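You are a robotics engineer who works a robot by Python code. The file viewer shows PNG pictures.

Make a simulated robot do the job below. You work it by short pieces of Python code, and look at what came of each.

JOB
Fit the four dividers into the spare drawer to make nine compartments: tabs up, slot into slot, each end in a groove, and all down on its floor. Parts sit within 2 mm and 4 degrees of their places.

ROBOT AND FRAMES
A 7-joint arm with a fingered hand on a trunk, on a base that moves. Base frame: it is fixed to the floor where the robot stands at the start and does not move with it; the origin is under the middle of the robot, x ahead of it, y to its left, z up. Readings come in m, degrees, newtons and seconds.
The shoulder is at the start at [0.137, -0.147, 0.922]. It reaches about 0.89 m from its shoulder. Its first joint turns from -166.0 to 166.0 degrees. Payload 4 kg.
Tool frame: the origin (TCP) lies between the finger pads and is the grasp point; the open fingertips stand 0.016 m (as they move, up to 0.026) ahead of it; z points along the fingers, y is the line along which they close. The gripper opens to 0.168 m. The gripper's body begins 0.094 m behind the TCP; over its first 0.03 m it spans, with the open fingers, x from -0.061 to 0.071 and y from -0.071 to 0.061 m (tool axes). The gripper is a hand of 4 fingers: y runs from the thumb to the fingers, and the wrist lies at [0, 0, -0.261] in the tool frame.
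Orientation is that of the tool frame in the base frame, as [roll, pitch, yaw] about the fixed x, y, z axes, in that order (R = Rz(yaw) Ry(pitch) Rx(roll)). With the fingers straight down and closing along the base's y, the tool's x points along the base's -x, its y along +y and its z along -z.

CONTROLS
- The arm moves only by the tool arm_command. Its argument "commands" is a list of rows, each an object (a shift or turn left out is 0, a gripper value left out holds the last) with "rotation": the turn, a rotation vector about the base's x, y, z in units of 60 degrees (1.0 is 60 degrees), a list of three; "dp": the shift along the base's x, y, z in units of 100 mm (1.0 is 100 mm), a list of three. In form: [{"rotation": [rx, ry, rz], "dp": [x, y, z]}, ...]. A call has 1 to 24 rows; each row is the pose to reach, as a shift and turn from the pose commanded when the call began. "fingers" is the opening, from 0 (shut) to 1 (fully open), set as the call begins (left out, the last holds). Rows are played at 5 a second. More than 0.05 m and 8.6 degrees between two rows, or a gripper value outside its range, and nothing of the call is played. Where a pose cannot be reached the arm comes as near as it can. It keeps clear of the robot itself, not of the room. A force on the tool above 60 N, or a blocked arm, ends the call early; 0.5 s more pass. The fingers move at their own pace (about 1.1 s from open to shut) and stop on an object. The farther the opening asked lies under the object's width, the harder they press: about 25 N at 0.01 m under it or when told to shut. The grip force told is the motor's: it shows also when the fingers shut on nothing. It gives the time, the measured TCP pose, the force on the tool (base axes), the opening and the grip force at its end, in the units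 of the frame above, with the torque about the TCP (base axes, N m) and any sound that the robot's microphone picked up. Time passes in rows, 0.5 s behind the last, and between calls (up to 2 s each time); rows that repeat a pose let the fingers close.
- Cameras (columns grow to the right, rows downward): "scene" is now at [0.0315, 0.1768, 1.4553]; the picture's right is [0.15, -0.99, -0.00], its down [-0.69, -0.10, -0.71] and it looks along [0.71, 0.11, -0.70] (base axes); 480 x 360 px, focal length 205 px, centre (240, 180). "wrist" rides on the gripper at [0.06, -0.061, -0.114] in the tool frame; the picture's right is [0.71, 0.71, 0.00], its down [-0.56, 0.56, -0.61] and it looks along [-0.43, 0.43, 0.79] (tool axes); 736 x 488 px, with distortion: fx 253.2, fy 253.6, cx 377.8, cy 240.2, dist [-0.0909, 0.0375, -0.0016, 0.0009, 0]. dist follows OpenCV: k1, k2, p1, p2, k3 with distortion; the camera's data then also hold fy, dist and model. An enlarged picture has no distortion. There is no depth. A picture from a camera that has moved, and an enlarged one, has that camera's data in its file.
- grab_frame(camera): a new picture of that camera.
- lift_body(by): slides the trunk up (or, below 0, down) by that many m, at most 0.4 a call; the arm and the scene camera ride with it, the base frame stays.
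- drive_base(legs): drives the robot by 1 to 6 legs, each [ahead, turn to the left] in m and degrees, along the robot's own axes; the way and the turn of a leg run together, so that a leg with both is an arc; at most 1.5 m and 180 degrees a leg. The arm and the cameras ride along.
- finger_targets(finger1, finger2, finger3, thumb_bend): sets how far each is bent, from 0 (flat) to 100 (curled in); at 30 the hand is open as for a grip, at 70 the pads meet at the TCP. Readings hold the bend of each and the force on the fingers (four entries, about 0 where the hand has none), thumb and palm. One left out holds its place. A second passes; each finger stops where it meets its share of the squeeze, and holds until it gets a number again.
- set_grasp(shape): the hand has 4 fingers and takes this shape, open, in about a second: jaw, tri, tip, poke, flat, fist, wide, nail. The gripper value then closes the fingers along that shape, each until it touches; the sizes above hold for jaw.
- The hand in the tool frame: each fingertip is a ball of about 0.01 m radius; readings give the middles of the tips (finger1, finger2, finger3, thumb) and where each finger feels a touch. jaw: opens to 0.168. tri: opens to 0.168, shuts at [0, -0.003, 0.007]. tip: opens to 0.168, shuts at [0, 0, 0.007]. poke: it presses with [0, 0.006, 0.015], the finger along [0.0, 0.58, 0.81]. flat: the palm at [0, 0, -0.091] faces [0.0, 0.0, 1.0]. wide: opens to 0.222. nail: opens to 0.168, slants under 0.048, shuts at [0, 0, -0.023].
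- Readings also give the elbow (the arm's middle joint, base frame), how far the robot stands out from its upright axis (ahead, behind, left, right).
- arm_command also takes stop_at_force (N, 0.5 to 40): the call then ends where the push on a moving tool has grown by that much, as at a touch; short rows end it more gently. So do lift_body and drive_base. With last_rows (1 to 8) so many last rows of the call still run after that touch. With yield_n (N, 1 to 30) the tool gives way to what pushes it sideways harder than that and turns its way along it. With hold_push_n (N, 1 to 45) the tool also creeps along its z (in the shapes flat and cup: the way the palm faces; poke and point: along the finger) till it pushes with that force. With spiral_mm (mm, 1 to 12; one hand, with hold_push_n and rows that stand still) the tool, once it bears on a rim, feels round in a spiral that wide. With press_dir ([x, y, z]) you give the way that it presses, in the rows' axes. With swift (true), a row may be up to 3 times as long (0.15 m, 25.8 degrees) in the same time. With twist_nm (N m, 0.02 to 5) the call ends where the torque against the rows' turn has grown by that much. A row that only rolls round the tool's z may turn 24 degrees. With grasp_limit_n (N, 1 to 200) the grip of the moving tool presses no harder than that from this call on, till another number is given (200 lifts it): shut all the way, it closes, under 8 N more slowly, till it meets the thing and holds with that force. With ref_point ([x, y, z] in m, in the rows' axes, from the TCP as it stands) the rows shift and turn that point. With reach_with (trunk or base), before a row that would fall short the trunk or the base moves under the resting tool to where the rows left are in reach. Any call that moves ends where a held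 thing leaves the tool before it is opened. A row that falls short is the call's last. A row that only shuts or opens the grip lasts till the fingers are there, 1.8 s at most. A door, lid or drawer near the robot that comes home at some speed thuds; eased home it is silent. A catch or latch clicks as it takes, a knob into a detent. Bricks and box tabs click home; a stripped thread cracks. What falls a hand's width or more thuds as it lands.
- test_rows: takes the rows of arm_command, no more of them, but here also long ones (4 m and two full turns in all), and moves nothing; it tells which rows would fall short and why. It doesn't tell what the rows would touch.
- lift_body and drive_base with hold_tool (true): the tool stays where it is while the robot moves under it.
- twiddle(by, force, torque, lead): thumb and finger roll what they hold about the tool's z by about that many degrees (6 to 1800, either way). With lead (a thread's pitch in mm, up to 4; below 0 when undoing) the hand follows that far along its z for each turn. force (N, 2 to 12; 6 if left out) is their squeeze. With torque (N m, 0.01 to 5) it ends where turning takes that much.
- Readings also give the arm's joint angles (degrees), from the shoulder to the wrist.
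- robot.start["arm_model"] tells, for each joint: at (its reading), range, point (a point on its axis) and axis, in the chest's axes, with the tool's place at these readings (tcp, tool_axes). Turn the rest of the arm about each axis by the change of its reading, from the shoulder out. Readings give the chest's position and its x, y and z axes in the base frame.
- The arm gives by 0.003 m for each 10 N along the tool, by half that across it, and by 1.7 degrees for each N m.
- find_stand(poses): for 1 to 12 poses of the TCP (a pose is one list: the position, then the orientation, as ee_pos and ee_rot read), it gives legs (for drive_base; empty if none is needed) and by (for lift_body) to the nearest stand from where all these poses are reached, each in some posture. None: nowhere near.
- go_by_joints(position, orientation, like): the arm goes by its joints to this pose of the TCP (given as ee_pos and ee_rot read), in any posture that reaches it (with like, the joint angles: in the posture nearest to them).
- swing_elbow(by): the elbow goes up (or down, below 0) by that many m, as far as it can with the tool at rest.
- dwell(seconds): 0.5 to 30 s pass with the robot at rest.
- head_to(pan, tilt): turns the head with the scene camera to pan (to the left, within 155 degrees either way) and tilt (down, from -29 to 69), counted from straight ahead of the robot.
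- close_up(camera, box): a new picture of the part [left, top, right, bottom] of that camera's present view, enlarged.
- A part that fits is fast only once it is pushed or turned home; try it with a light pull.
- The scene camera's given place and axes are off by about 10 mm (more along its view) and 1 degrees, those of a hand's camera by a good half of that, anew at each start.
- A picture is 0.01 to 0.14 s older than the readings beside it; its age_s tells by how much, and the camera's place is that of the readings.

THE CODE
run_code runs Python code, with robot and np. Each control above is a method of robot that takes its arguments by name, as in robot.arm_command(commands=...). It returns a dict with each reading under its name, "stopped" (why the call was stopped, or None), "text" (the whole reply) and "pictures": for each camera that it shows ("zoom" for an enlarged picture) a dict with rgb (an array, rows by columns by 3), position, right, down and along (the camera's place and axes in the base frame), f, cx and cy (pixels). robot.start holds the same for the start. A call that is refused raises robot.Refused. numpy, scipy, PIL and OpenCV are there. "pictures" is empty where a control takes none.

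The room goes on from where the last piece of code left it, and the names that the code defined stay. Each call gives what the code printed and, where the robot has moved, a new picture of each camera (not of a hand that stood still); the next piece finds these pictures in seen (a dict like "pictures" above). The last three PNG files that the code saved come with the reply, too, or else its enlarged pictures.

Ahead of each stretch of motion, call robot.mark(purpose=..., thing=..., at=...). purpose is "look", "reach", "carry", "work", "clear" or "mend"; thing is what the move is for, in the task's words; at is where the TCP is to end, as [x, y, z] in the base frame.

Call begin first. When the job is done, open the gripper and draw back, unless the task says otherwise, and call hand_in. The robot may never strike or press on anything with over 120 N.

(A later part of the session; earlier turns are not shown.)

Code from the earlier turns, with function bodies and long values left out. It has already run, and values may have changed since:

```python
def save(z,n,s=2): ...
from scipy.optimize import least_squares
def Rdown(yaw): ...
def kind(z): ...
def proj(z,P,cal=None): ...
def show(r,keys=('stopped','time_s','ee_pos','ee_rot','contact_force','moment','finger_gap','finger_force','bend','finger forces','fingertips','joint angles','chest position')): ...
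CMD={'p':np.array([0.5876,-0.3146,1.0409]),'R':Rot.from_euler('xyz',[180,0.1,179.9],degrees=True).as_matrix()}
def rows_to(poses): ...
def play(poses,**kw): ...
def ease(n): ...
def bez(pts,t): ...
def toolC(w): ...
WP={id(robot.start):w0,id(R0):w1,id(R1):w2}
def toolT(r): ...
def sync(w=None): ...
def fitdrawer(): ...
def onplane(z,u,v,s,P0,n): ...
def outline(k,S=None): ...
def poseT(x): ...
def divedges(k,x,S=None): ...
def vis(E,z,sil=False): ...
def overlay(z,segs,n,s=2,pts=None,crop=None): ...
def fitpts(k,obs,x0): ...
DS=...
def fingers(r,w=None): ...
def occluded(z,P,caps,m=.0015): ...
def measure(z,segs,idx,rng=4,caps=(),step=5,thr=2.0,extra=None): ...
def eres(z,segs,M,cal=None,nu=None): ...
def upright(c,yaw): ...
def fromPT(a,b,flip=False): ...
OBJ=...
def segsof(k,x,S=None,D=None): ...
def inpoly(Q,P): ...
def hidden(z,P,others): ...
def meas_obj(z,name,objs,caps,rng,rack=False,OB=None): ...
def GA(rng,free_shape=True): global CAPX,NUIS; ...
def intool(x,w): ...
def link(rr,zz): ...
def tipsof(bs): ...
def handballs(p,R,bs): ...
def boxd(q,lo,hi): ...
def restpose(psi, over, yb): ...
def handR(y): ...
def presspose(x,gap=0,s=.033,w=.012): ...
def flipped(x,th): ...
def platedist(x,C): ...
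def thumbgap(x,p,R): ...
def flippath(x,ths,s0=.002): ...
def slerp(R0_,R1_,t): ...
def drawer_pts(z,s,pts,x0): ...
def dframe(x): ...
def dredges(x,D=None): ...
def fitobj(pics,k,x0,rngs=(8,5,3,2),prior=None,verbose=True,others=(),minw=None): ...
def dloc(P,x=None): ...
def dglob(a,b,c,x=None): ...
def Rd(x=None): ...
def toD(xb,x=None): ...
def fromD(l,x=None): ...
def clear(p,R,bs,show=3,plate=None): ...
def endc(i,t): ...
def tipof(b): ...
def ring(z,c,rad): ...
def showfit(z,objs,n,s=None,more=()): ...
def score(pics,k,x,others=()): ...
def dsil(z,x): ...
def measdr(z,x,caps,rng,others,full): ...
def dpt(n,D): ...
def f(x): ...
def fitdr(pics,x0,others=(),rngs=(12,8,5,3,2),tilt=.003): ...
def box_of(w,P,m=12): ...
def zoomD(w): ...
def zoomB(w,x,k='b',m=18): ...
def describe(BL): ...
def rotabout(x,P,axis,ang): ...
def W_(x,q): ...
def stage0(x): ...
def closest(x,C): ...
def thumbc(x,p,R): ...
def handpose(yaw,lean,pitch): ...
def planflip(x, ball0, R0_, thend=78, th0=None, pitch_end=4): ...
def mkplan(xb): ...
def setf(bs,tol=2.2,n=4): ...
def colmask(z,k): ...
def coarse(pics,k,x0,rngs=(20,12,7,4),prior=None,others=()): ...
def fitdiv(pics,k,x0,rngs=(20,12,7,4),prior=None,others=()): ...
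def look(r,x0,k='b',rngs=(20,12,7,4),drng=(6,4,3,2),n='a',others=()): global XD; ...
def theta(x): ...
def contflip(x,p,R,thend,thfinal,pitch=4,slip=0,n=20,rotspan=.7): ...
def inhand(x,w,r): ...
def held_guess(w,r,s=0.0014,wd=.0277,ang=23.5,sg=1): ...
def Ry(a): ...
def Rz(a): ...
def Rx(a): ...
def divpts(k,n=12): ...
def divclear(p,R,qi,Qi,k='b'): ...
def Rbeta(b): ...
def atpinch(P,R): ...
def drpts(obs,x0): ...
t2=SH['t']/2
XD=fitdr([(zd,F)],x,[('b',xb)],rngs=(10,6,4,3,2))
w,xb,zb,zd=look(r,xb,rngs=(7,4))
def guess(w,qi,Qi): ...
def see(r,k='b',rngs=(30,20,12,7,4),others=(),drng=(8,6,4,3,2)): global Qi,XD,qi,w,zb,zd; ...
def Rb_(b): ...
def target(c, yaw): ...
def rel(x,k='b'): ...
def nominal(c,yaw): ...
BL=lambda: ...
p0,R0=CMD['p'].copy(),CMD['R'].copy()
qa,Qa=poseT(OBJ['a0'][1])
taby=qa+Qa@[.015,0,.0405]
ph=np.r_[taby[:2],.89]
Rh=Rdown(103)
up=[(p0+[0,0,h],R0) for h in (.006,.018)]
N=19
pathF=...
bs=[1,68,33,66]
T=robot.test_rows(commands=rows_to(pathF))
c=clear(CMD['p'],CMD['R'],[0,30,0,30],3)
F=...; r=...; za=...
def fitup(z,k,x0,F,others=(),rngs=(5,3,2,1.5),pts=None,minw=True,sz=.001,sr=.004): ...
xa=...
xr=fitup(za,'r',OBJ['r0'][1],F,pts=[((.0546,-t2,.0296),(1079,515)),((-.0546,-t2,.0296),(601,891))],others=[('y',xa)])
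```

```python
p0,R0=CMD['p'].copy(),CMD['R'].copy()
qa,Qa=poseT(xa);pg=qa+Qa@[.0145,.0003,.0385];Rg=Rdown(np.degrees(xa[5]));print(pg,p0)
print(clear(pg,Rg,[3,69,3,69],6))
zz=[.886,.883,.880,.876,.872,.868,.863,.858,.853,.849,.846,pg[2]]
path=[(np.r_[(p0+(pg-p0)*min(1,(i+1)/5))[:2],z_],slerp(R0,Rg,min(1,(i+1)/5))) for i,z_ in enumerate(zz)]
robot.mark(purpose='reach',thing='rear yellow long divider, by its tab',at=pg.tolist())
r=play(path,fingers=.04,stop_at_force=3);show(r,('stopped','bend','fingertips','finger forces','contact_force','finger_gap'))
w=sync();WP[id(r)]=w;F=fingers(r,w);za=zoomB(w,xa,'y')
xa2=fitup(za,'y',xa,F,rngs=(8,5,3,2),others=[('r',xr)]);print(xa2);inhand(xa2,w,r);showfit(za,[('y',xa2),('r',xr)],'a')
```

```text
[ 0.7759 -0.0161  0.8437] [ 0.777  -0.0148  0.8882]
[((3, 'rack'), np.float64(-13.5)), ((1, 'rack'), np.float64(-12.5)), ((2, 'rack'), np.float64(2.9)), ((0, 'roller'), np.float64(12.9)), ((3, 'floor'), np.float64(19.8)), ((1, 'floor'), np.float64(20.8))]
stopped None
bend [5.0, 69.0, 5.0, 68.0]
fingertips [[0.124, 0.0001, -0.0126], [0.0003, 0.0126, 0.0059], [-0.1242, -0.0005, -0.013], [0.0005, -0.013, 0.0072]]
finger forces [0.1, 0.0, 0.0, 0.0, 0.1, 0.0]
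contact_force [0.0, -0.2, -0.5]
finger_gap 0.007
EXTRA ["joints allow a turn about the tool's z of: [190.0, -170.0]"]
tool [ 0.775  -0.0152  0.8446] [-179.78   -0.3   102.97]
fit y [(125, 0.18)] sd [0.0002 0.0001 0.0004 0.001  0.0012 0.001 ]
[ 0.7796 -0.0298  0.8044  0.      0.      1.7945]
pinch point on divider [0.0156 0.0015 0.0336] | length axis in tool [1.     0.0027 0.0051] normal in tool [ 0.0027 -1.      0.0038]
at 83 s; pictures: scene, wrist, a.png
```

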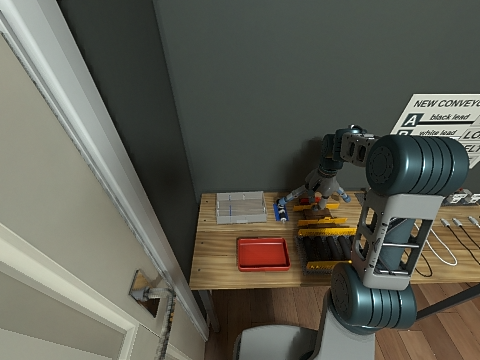

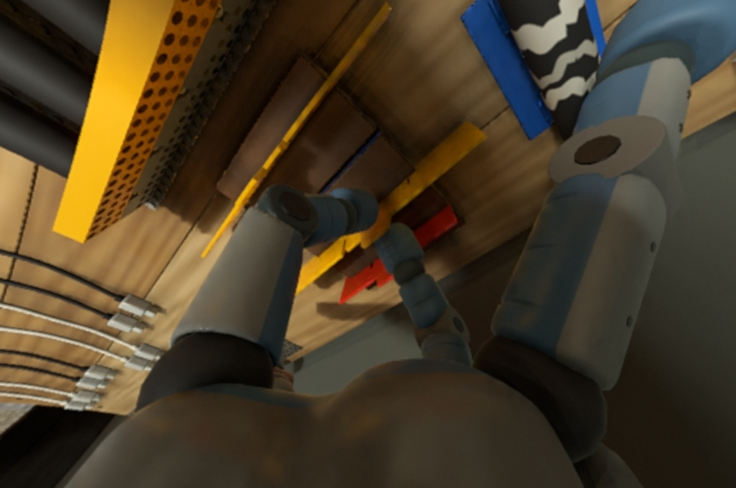

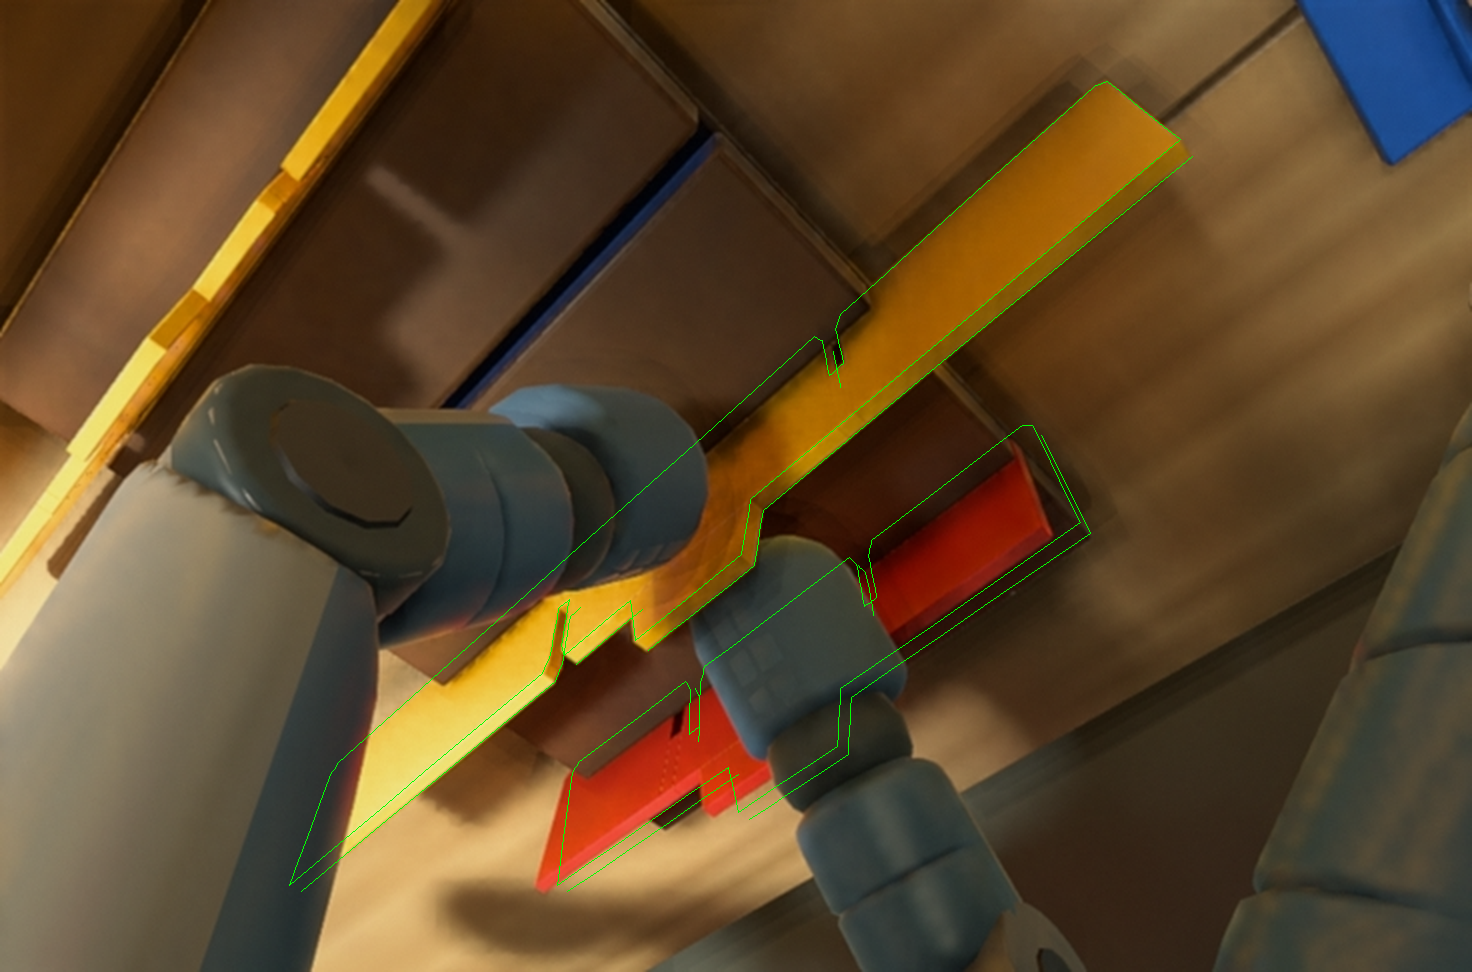

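```python
zr=zoomB(w,xr,'r',30)
def fitpts_prior(z,x0,pts,sz=.001,sr=.1):
    z0=x0[2]
    def f(y):
        p,R=poseT(y);return np.r_[np.concatenate([proj(z,p+R@np.array(q))[0]*2-uv for q,uv in pts]),3*(y[2]-z0)/sz,R[2,0]/.01,R[2,1]/sr]
    s=least_squares(f,x0,x_scale=[.001]*3+[.02]*3);print('pts',np.round(s.fun,1));return s.x
x_=xr.copy();x_[2]=.8044
xr2=fitpts_prior(za,x_,[((.0546,-t2,.0296),(1053,537)),((-.0546,-t2,.0296),(546,891)),((-.01,-t2,.0405),(714,816)),((-.0546,t2,.0296),(536,886))])
print(xr,xr2,theta(xr2));q_,Q_=poseT(xr);print('shift along/normal/up',(xr2[:3]-q_)@Q_,'tab top',(W_(xr2,[0,0,.0405])-W_(xr,[0,0,.0405]))@Q_)
showfit(zr,[('r',xr2)],'a');save(zr,'b',2)
```

```text
pts [ 0.  -0.2 -0.1  1.1  0.1  0.4 -0.1 -1.2 -0.3  0.5 -1.3]
[ 0.8126 -0.0226  0.805  -0.     -0.      1.7909] [ 0.8148 -0.026   0.8043 -0.0853 -0.1169  1.7957] 82.78777204373195
shift along/normal/up [-0.0038 -0.0014 -0.0007] tab top [-0.0041  0.0037 -0.001 ]
at 83 s; pictures: a.png, b.png
```

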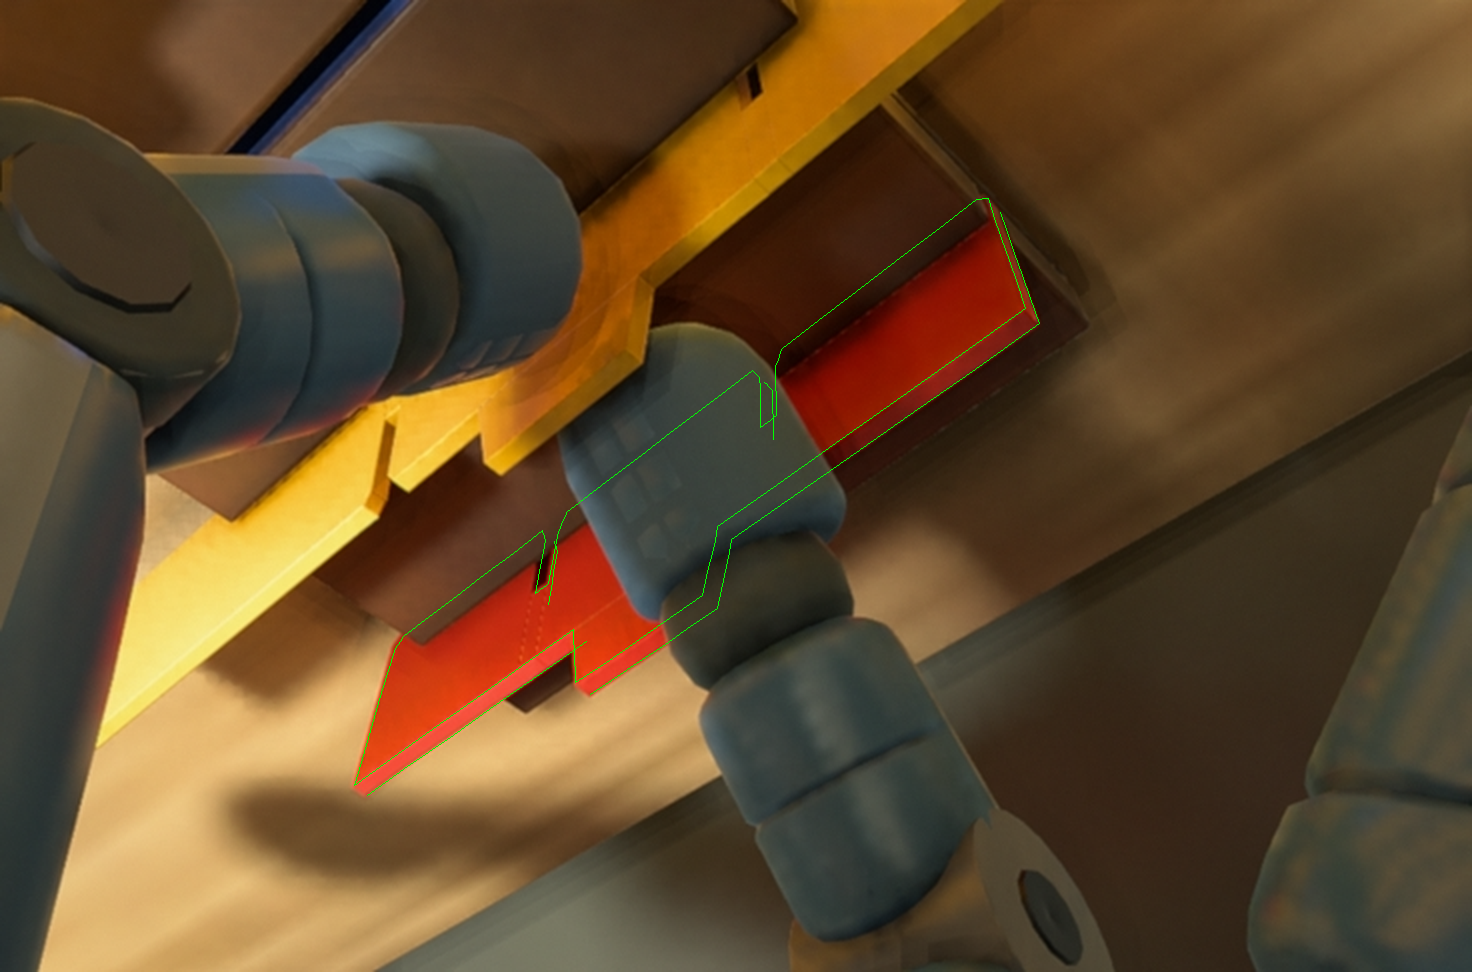

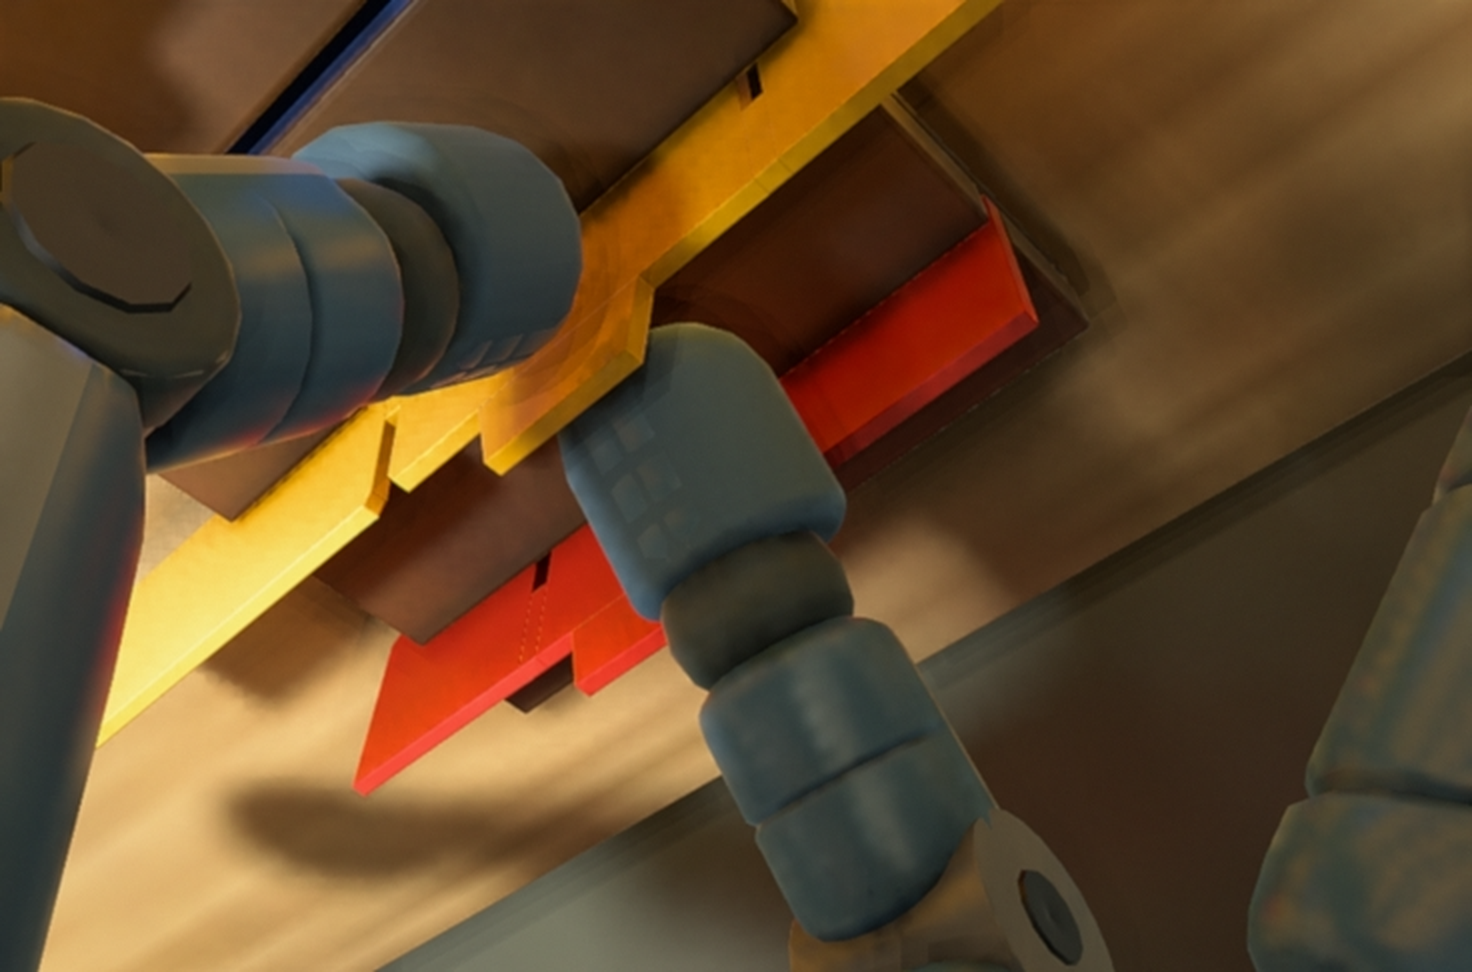

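```python
OBJ['r0']=('r',xr2)
qa,Qa=poseT(xa2);pg=qa+Qa@[.015,.0001,.0381];Rg=Rdown(np.degrees(xa2[5]));print(pg-CMD['p'])
robot.mark(purpose='reach',thing='rear yellow long divider, by its tab',at=pg.tolist())
r=play([(pg,Rg)],stop_at_force=3)
r=play([(pg,Rg)]*3,fingers=0,grasp_limit_n=14);show(r,('stopped','bend','fingertips','finger forces','contact_force','finger_gap','finger_force'))
w=sync();WP[id(r)]=w;F=fingers(r,w);za=zoomB(w,xa2,'y')
xa3=fitup(za,'y',xa2,F,rngs=(8,5,3,2),others=[('r',xr2)],sr=.05);print(xa3,theta(xa3));inhand(xa3,w,r);showfit(za,[('y',xa3),('r',xr2)],'a')
```

```text
[ 0.0012  0.0001 -0.002 ]
stopped None
bend [23.0, 71.0, 20.0, 71.0]
fingertips [[0.1041, 0.0002, 0.0032], [-0.0003, 0.0082, 0.0062], [-0.1049, 0.0, 0.0022], [0.0007, -0.0069, 0.0067]]
finger forces [0.1, 12.3, 0.7, 0.1, 12.1, 0.0]
contact_force [0.9, 0.0, 0.8]
finger_gap 0.0006
finger_force 13.9
EXTRA ['mean force: [-0.23, -0.1, 0.04]', 'touch: [-, [-0.0004, 0.002, 0.0067], [-0.1029, 0.0006, 0.0098], [-0.0002, -0.0008, 0.0059]]', "joints allow a turn about the tool's z of: [190.0, -170.0]"]
tool [ 0.7769 -0.0164  0.8438] [179.57   0.24 102.93]
fit y [(55, 0.99)] sd [0.0005 0.0003 0.0004 0.0107 0.0138 0.0031]
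[ 0.7832 -0.0285  0.8044 -0.0001 -0.0001  1.8244] 89.99056120196661
pinch point on divider [0.0134 0.0024 0.033 ] | length axis in tool [ 0.9996 -0.0279 -0.0044] normal in tool [-0.0279 -0.9996 -0.0071]
at 86 s; pictures: scene, wrist, a.png
```

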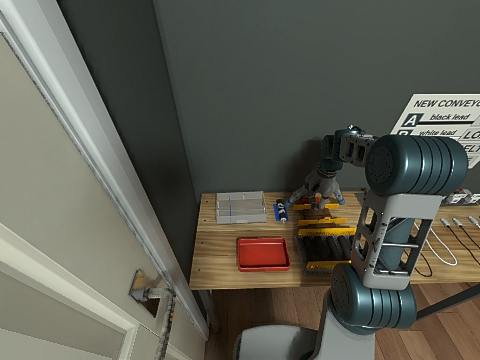

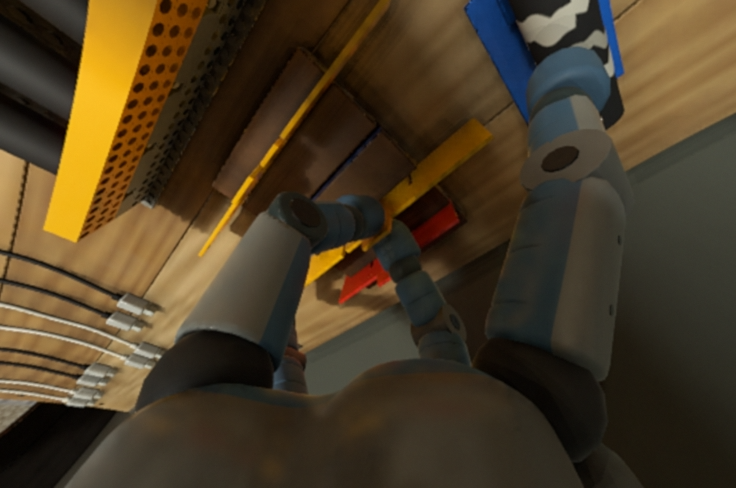

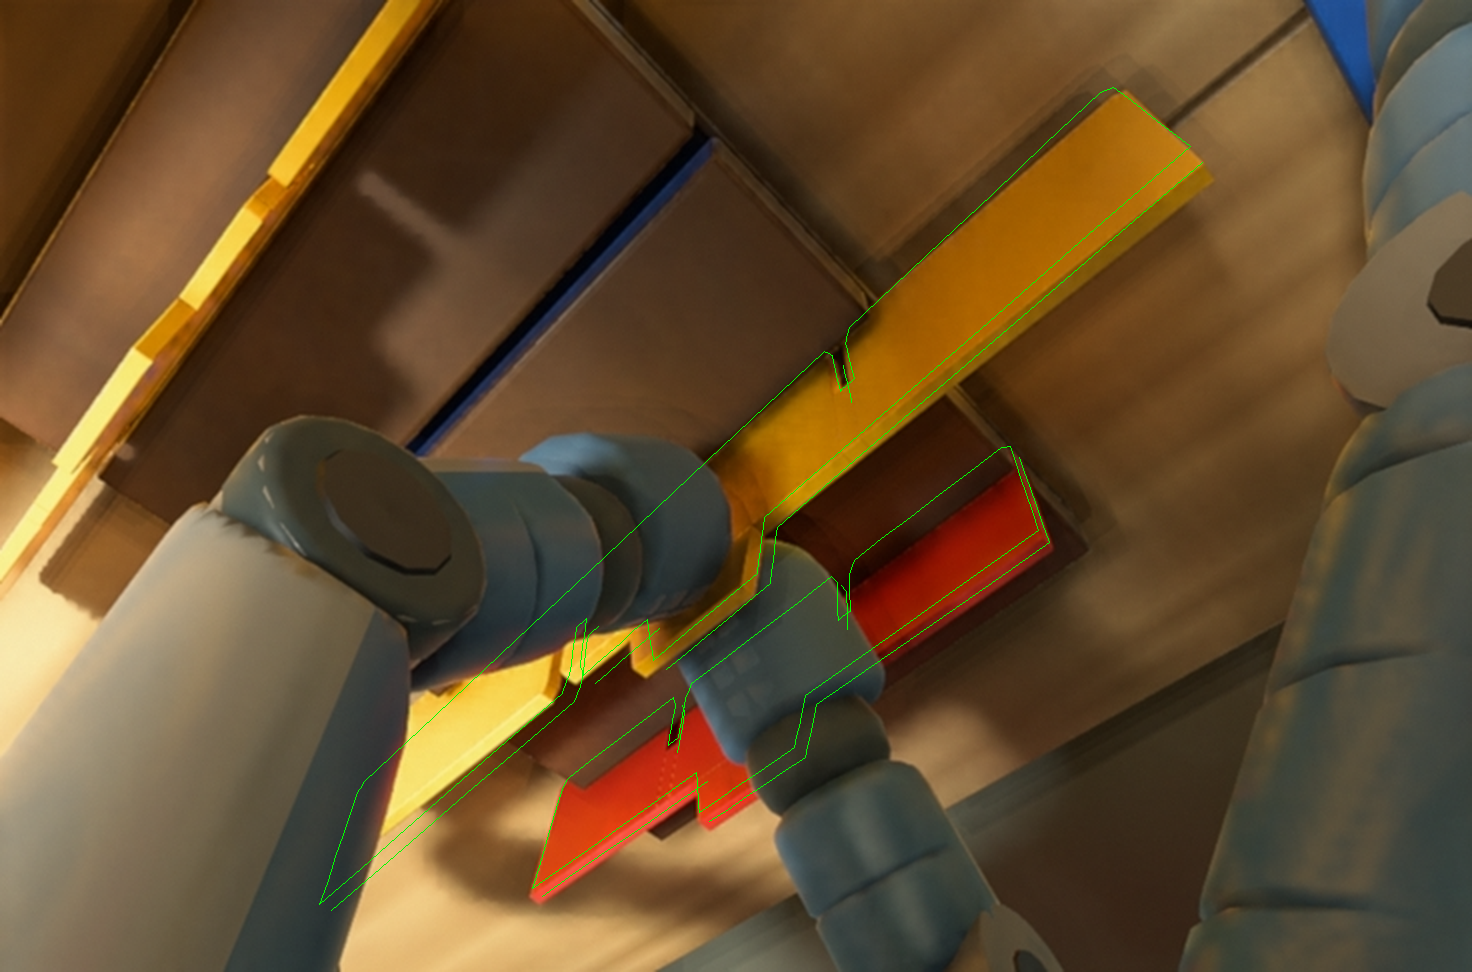

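```python
g=robot.grab_frame(camera='wrist');print(g['text'][:600])
print(robot.test_rows(commands=[{'dp':[0,0,0]}])['text']);p,R=toolC(g['pictures']['wrist'])
def fitpts2(z,x0,pts,sz=.002):
    z0=x0[2]
    def f(y):
        p,R=poseT(y);return np.r_[np.concatenate([proj(z,p+R@np.array(q))[0]*2-uv for q,uv in pts]),(y[2]-z0)/sz]
    s=least_squares(f,x0,x_scale=[.001]*3+[.02]*3);print('pts',np.round(s.fun,1));return s.x
x_=fitpts2(za,xa2,[((.0897,-t2,.0296),(1214,179)),((.0897,t2,.0017),(1128,91)),((.0031,-t2,.0405),(644,677)),((-.0135,-t2,.0296),(574,684)),((.042,t2,.0151),(843,386))])
xa3=fitobj([(za,F)],'y',x_,rngs=(3,2,1.5),minw=True,others=[('r',xr2)]);print(xa3,theta(xa3));inhand(xa3,w,r);showfit(za,[('y',xa3)],'a')
```

```text
taken
every row is in reach
fingertips at the last pose, as now bent (base frame): [[0.755, 0.086, 0.839], [0.785, -0.013, 0.837], [0.8, -0.118, 0.842], [0.77, -0.017, 0.837]]
pts [ 0.9 -0.7  0.1 -0.2  1.1 -1.6  0.  -0.6 -2.5  3.3  1.4]
fit y [(96, 0.19)] sd [0.0004 0.0005 0.0009 0.0224 0.0138 0.0099]
[ 0.7799 -0.0289  0.8077  0.0302 -0.0103  1.7928] 90.53814159109818
pinch point on divider [ 0.0138 -0.0003  0.0293] | length axis in tool [ 0.9995  0.0039 -0.0303] normal in tool [ 0.0034 -0.9999 -0.0168]
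at 86 s; pictures: scene, wrist, a.png
```

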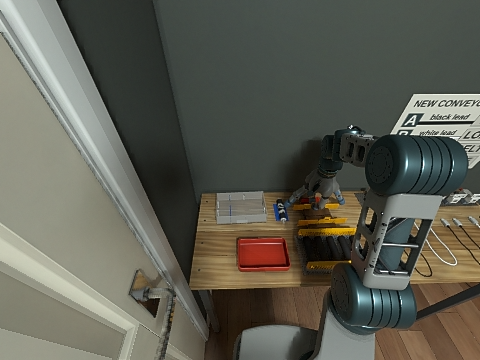

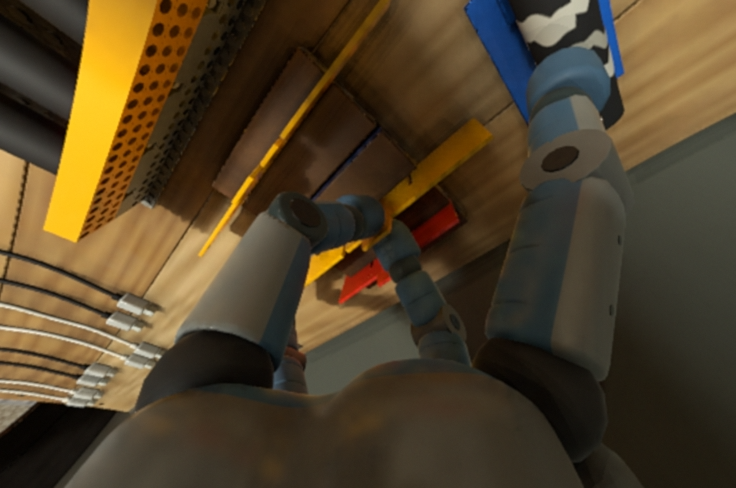

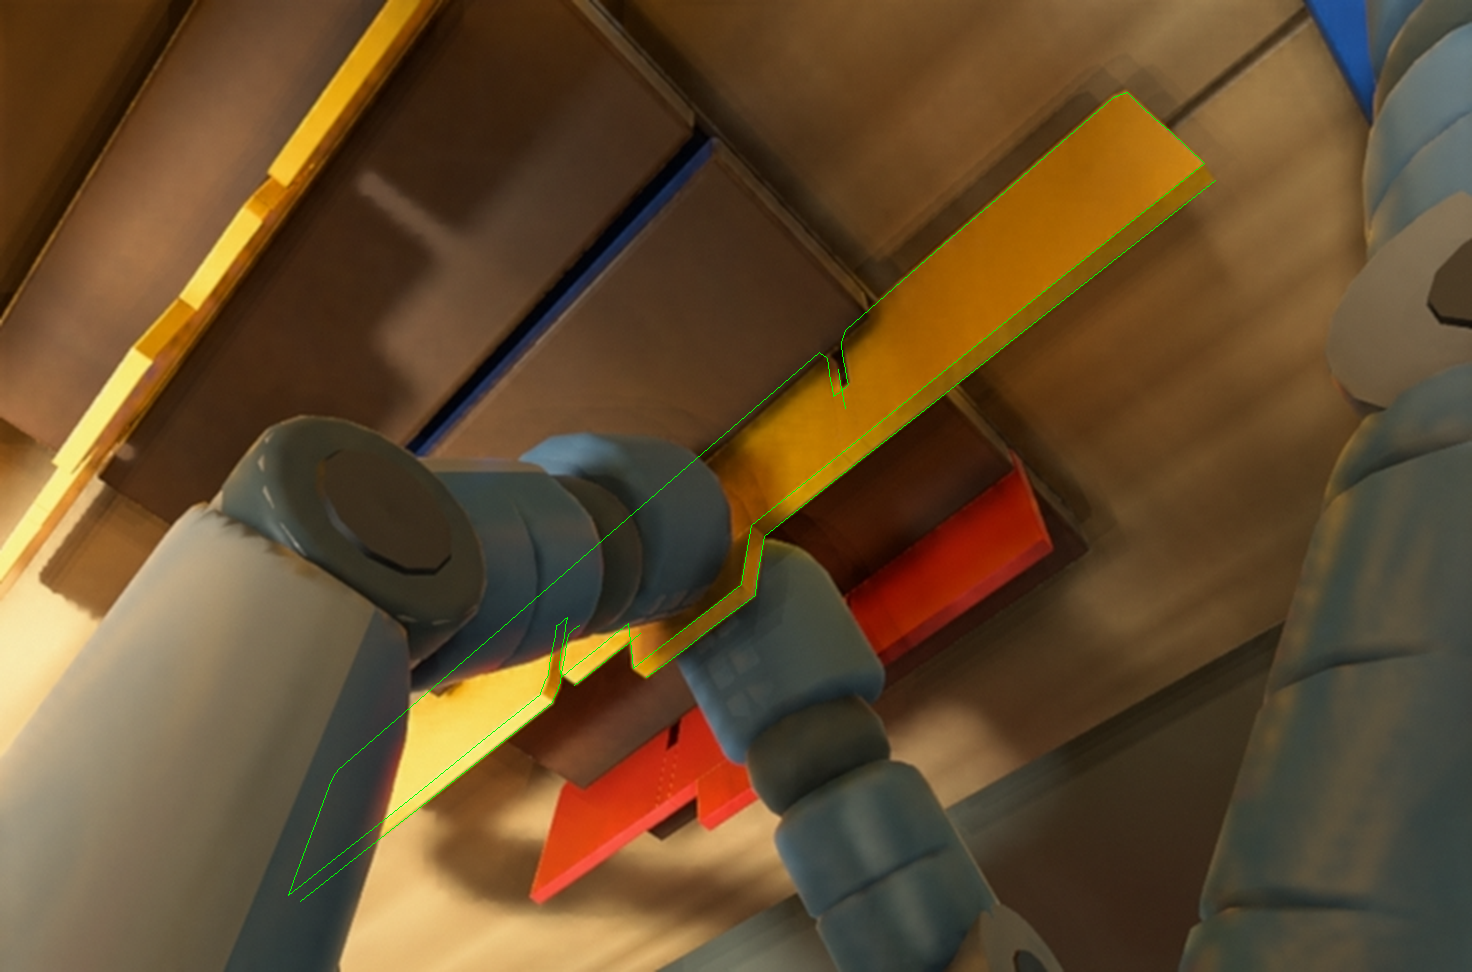

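```python
robot.mark(purpose='reach',thing='rear yellow long divider: side fingers out of the way',at=CMD['p'].tolist())
r=robot.finger_targets(finger1=5,finger3=4);show(r,('bend','fingertips','finger forces','finger_force'))
w=sync();WP[id(r)]=w;F=fingers(r,w);za=zoomB(w,xa3,'y')
xa4=fitobj([(za,F)],'y',xa3,rngs=(8,5,3,2,1.5),minw=True,others=[('r',xr2)]);print(xa4,theta(xa4));inhand(xa4,w,r);showfit(za,[('y',xa4)],'a')
print(robot.test_rows(commands=[{'dp':[0,0,0]}])['text'])
```

```text
bend [13.0, 71.0, 9.0, 71.0]
fingertips [[0.1139, -0.0004, -0.004], [-0.0003, 0.0082, 0.0062], [-0.1178, 0.0002, -0.0078], [-0.0004, -0.0084, 0.0061]]
finger forces [0.0, 11.4, 0.0, 0.0, 11.3, 0.1]
finger_force 12.0
EXTRA ['mean force: [0.38, 0.06, 0.24]', 'touch: [-, [-0.0003, 0.0018, 0.006], -, [-0.0004, -0.0019, 0.0059]]']
tool [ 0.7769 -0.0163  0.8434] [179.59   0.18 102.96]
fit y [(111, 0.17)] sd [0.0003 0.0003 0.0005 0.015  0.0097 0.0058]
[ 0.7801 -0.0288  0.8068  0.0319 -0.0138  1.7986] 90.45237338330175
pinch point on divider [0.0134 0.0006 0.0301] | length axis in tool [ 0.9995 -0.0014 -0.0323] normal in tool [-0.0019 -0.9999 -0.015 ]
every row is in reach
fingertips at the last pose, as now bent (base frame): [[0.752, 0.096, 0.846], [0.785, -0.013, 0.837], [0.803, -0.13, 0.851], [0.769, -0.017, 0.837]]
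at 87 s; pictures: scene, wrist, a.png
```

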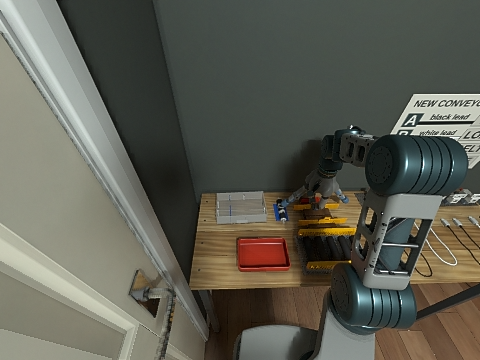

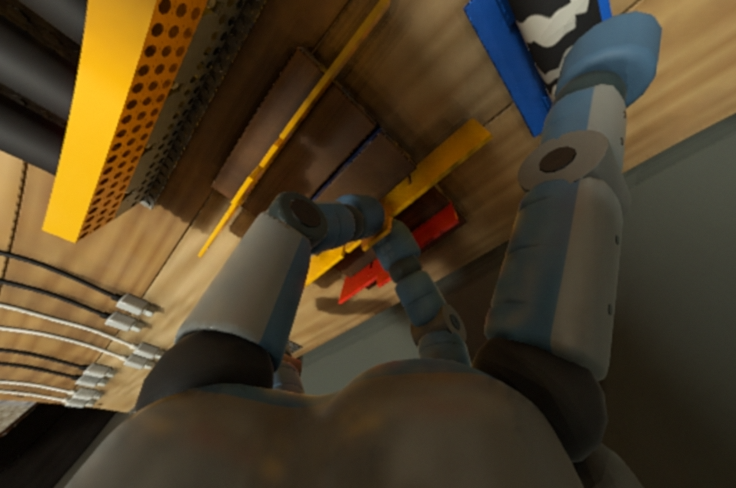

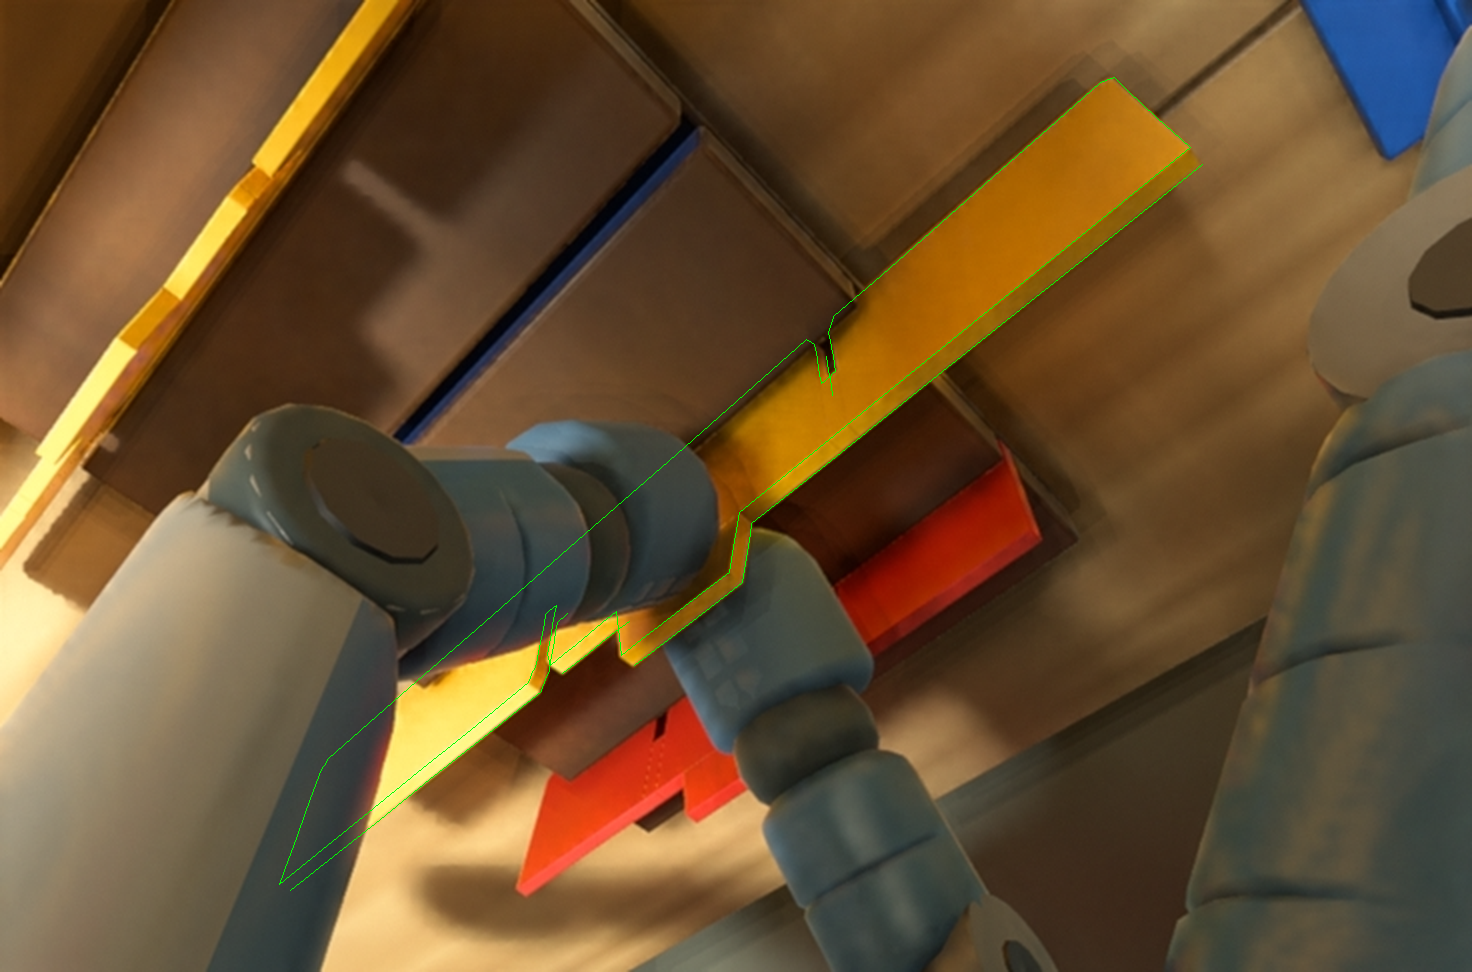

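```python
qi,Qi=intool(xa4,w);p0,R0=CMD['p'].copy(),CMD['R'].copy()
path=[(p0+[0,0,h],R0) for h in (.002,.006,.012,.019,.025,.028)]
robot.mark(purpose='carry',thing='rear yellow long divider out of the rack',at=path[-1][0].tolist())
r=play(path);show(r,('stopped','bend','fingertips','finger forces','contact_force'))
w=sync();WP[id(r)]=w;F=fingers(r,w);x0=guess(w,qi,Qi);za=zoomB(w,x0,'y')
xa5=fitobj([(za,F)],'y',x0,rngs=(8,5,3,2,1.5));print(xa5,theta(xa5));inhand(xa5,w,r);showfit(za,[('y',xa5)],'a')
```

```text
stopped None
bend [13.0, 71.0, 9.0, 71.0]
fingertips [[0.1139, -0.0004, -0.004], [-0.0003, 0.0082, 0.0062], [-0.1187, 0.0004, -0.0076], [-0.0004, -0.0084, 0.0061]]
finger forces [0.1, 11.3, 0.0, 0.1, 11.3, 0.1]
contact_force [0.3, 0.0, -0.4]
EXTRA ['touch: [-, [-0.0003, 0.0014, 0.0058], -, [-0.0004, -0.0014, 0.006]]', "joints allow a turn about the tool's z of: [190.0, -170.0]"]
tool [ 0.7766 -0.016   0.8699] [179.61   0.18 102.96]
fit y [(155, 0.11)] sd [0.0002 0.0001 0.0004 0.006  0.0055 0.0033]
[ 0.7796 -0.0286  0.8333  0.0355 -0.0075  1.7982] 90.8068524995841
pinch point on divider [0.0134 0.0006 0.0301] | length axis in tool [ 0.9995 -0.0011 -0.0314] normal in tool [-0.0017 -0.9998 -0.0209]
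at 88 s; pictures: scene, wrist, a.png
```

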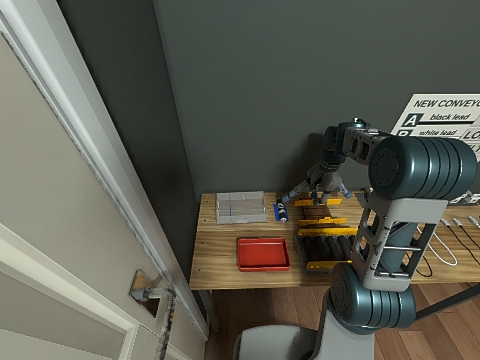

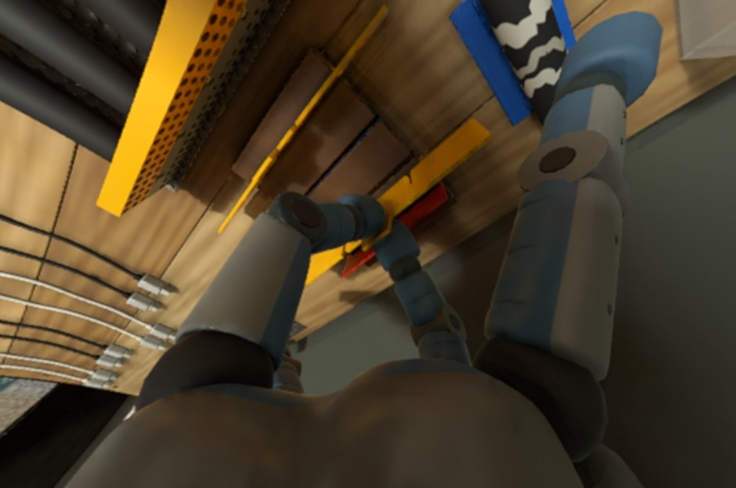

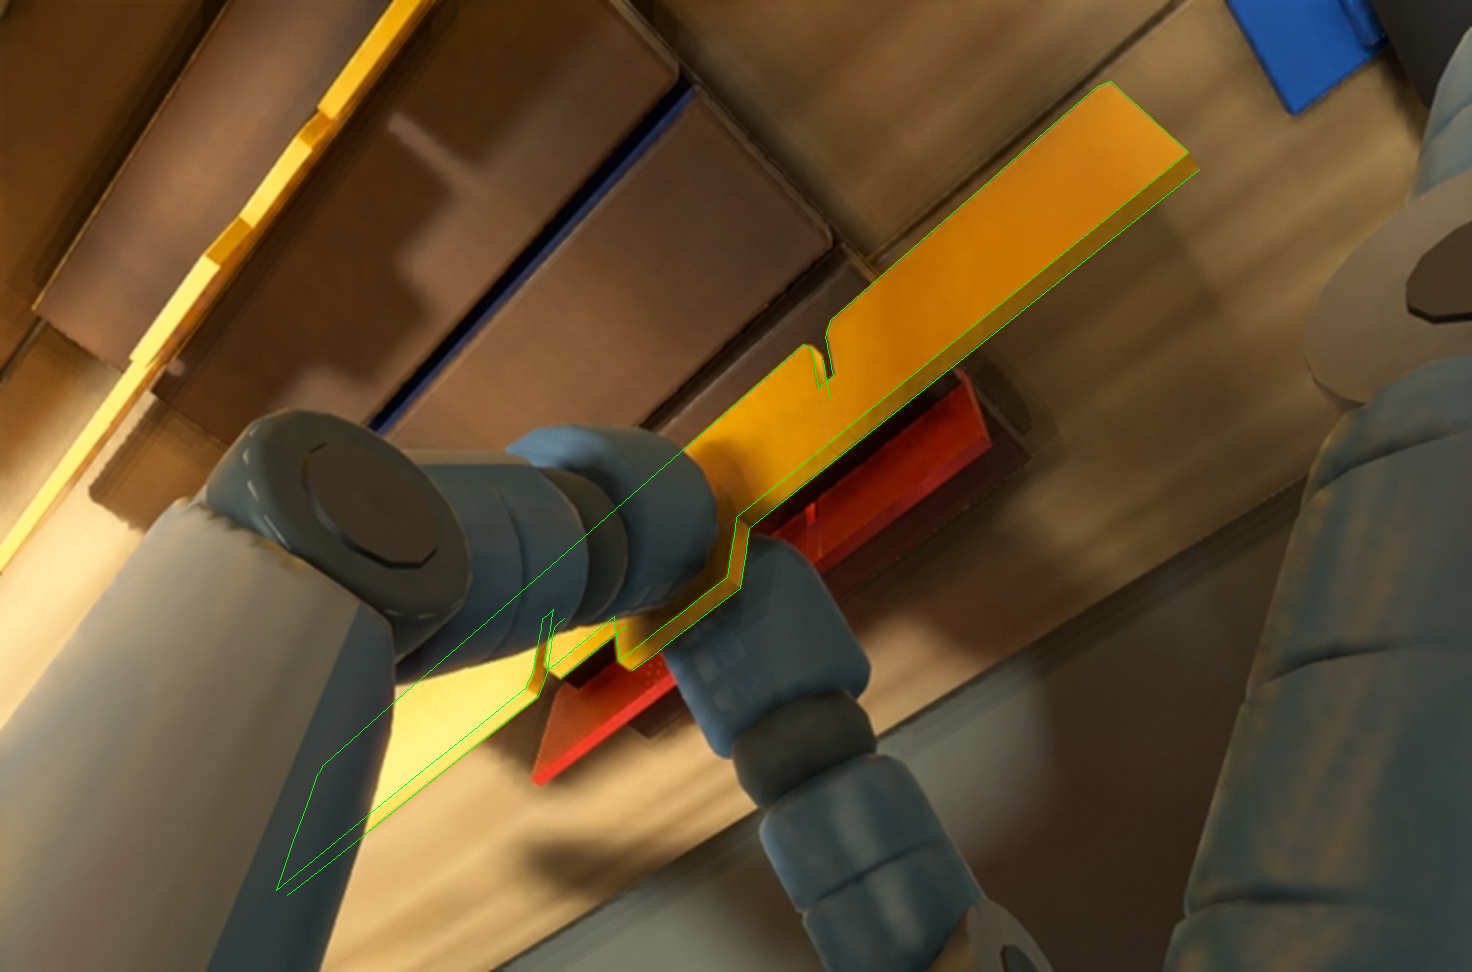

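```python
qi,Qi=intool(xa5,w);p0,R0=CMD['p'].copy(),CMD['R'].copy()
p1,R1=target((DS['gs'],0,.051),90)
def smooth(n): t=np.arange(1,n+1)/n;return .2*t+.8*(3*t*t-2*t**3)
path=[(bez([p0,p0+[0,.015,.05],p1+[.01,-.07,.022],p1],t),slerp(R0,R1,t)) for t in smooth(21)]
for p,R in path[::2]: print(p,round((p+R@qi)[2],4),divclear(p,R,qi,Qi,'y')[0],clear(p,R,[13,70,9,70],1))
print(robot.test_rows(commands=rows_to(path))['text'][:30])
robot.mark(purpose='carry',thing='rear yellow long divider to the rear grooves',at=p1.tolist())
r=play(path);show(r,('stopped','bend','fingertips','finger forces','contact_force'))
def see2(r,k,others=(),rngs=(8,5,3,2,1.5),drng=(14,9,6,4,3,2)):
    global XD,w,zb,zd
    w=sync();WP[id(r)]=w;F=fingers(r,w);x0=guess(w,qi,Qi);zd=zoomD(w);zb=zoomB(w,x0,k)
    x=fitobj([(zb,F)],k,x0,rngs=rngs)
    XD=fitdr([(zd,F)],XD,[(k,x)]+[o() for o in others],rngs=drng)
    showfit(zd,[(k,x),('d',XD)]+[o() for o in others],'b');showfit(zb,[(k,x),('d',XD)]+[o() for o in others],'a');inhand(x,w,r);rel(x,k);rel(x0,k);return x
xy=see2(r,'y',[BL])
```

```text
[ 0.7766 -0.0152  0.8721] 0.8355 ('right', 106.0) [((3, 'rack'), np.float64(6.0))]
[ 0.7762 -0.0098  0.8799] 0.8433 ('right', 100.8) [((3, 'rack'), np.float64(13.8))]
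[0.775  0.0049 0.8897] 0.8531 ('right', 87.2) [((3, 'rack'), np.float64(23.6))]
[0.7724 0.0326 0.8985] 0.862 ('right', 62.6) [((3, 'rack'), np.float64(42.3))]
[0.7683 0.0728 0.9041] 0.8677 ('right', 32.4) [((3, 'roller'), np.float64(48.2))]
[0.7631 0.1212 0.9059] 0.8695 ('right', 26.5) [((1, 'wall'), np.float64(45.4))]
[0.7576 0.1705 0.9041] 0.8677 ('right', 24.1) [((3, 'right'), np.float64(40.1))]
[0.7526 0.2137 0.8999] 0.8635 ('right', 19.6) [((1, 'wall'), np.float64(38.7))]
[0.7487 0.2459 0.8947] 0.8585 ('right', 14.5) [((1, 'wall'), np.float64(36.6))]
[0.7461 0.2658 0.8903] 0.8541 ('right', 10.2) [((1, 'back'), np.float64(33.4))]
[0.7449 0.2747 0.8878] 0.8515 ('right', 7.9) [((1, 'back'), np.float64(30.8))]
every row is in reach
fingerti
stopped None
bend [13.0, 71.0, 9.0, 71.0]
fingertips [[0.1139, -0.0004, -0.004], [-0.0003, 0.0082, 0.0062], [-0.1187, 0.0004, -0.0076], [0.0003, -0.0067, 0.0056]]
finger forces [0.1, 11.2, 0.1, 0.0, 11.2, 0.1]
contact_force [-0.7, 0.4, -0.3]
EXTRA ['touch: [-, [0.0006, 0.0026, 0.0053], -, [-0.0002, -0.0001, 0.0058]]', "joints allow a turn about the tool's z of: [160.0, -200.0]"]
tool [0.7465 0.2757 0.8874] [179.07   1.58 102.6 ]
fit y [(141, 0.24)] sd [0.0002 0.0002 0.0005 0.0067 0.006  0.0038]
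drawer [(120, 0.1)] [ 0.7315  0.2578  0.2233 -0.0013  0.0016 -0.0007] 12.8
pinch point on divider [ 0.0137 -0.0004  0.0303] | length axis in tool [ 0.9997  0.0013 -0.023 ] normal in tool [ 0.0011 -1.     -0.0081]
ends bottom [19.72 89.92 51.16] [ 18.92 -89.45  52.24] top [19.51 90.1  80.72] [ 18.71 -89.27  81.8 ] | slope -0.35 roll -0.41
ends bottom [19.25 90.08 51.73] [ 18.9  -89.3   51.32] top [19.42 90.01 81.29] [ 19.07 -89.37  80.88] | slope 0.13 roll 0.33
at 93 s; pictures: scene, wrist, b.png, a.png
```

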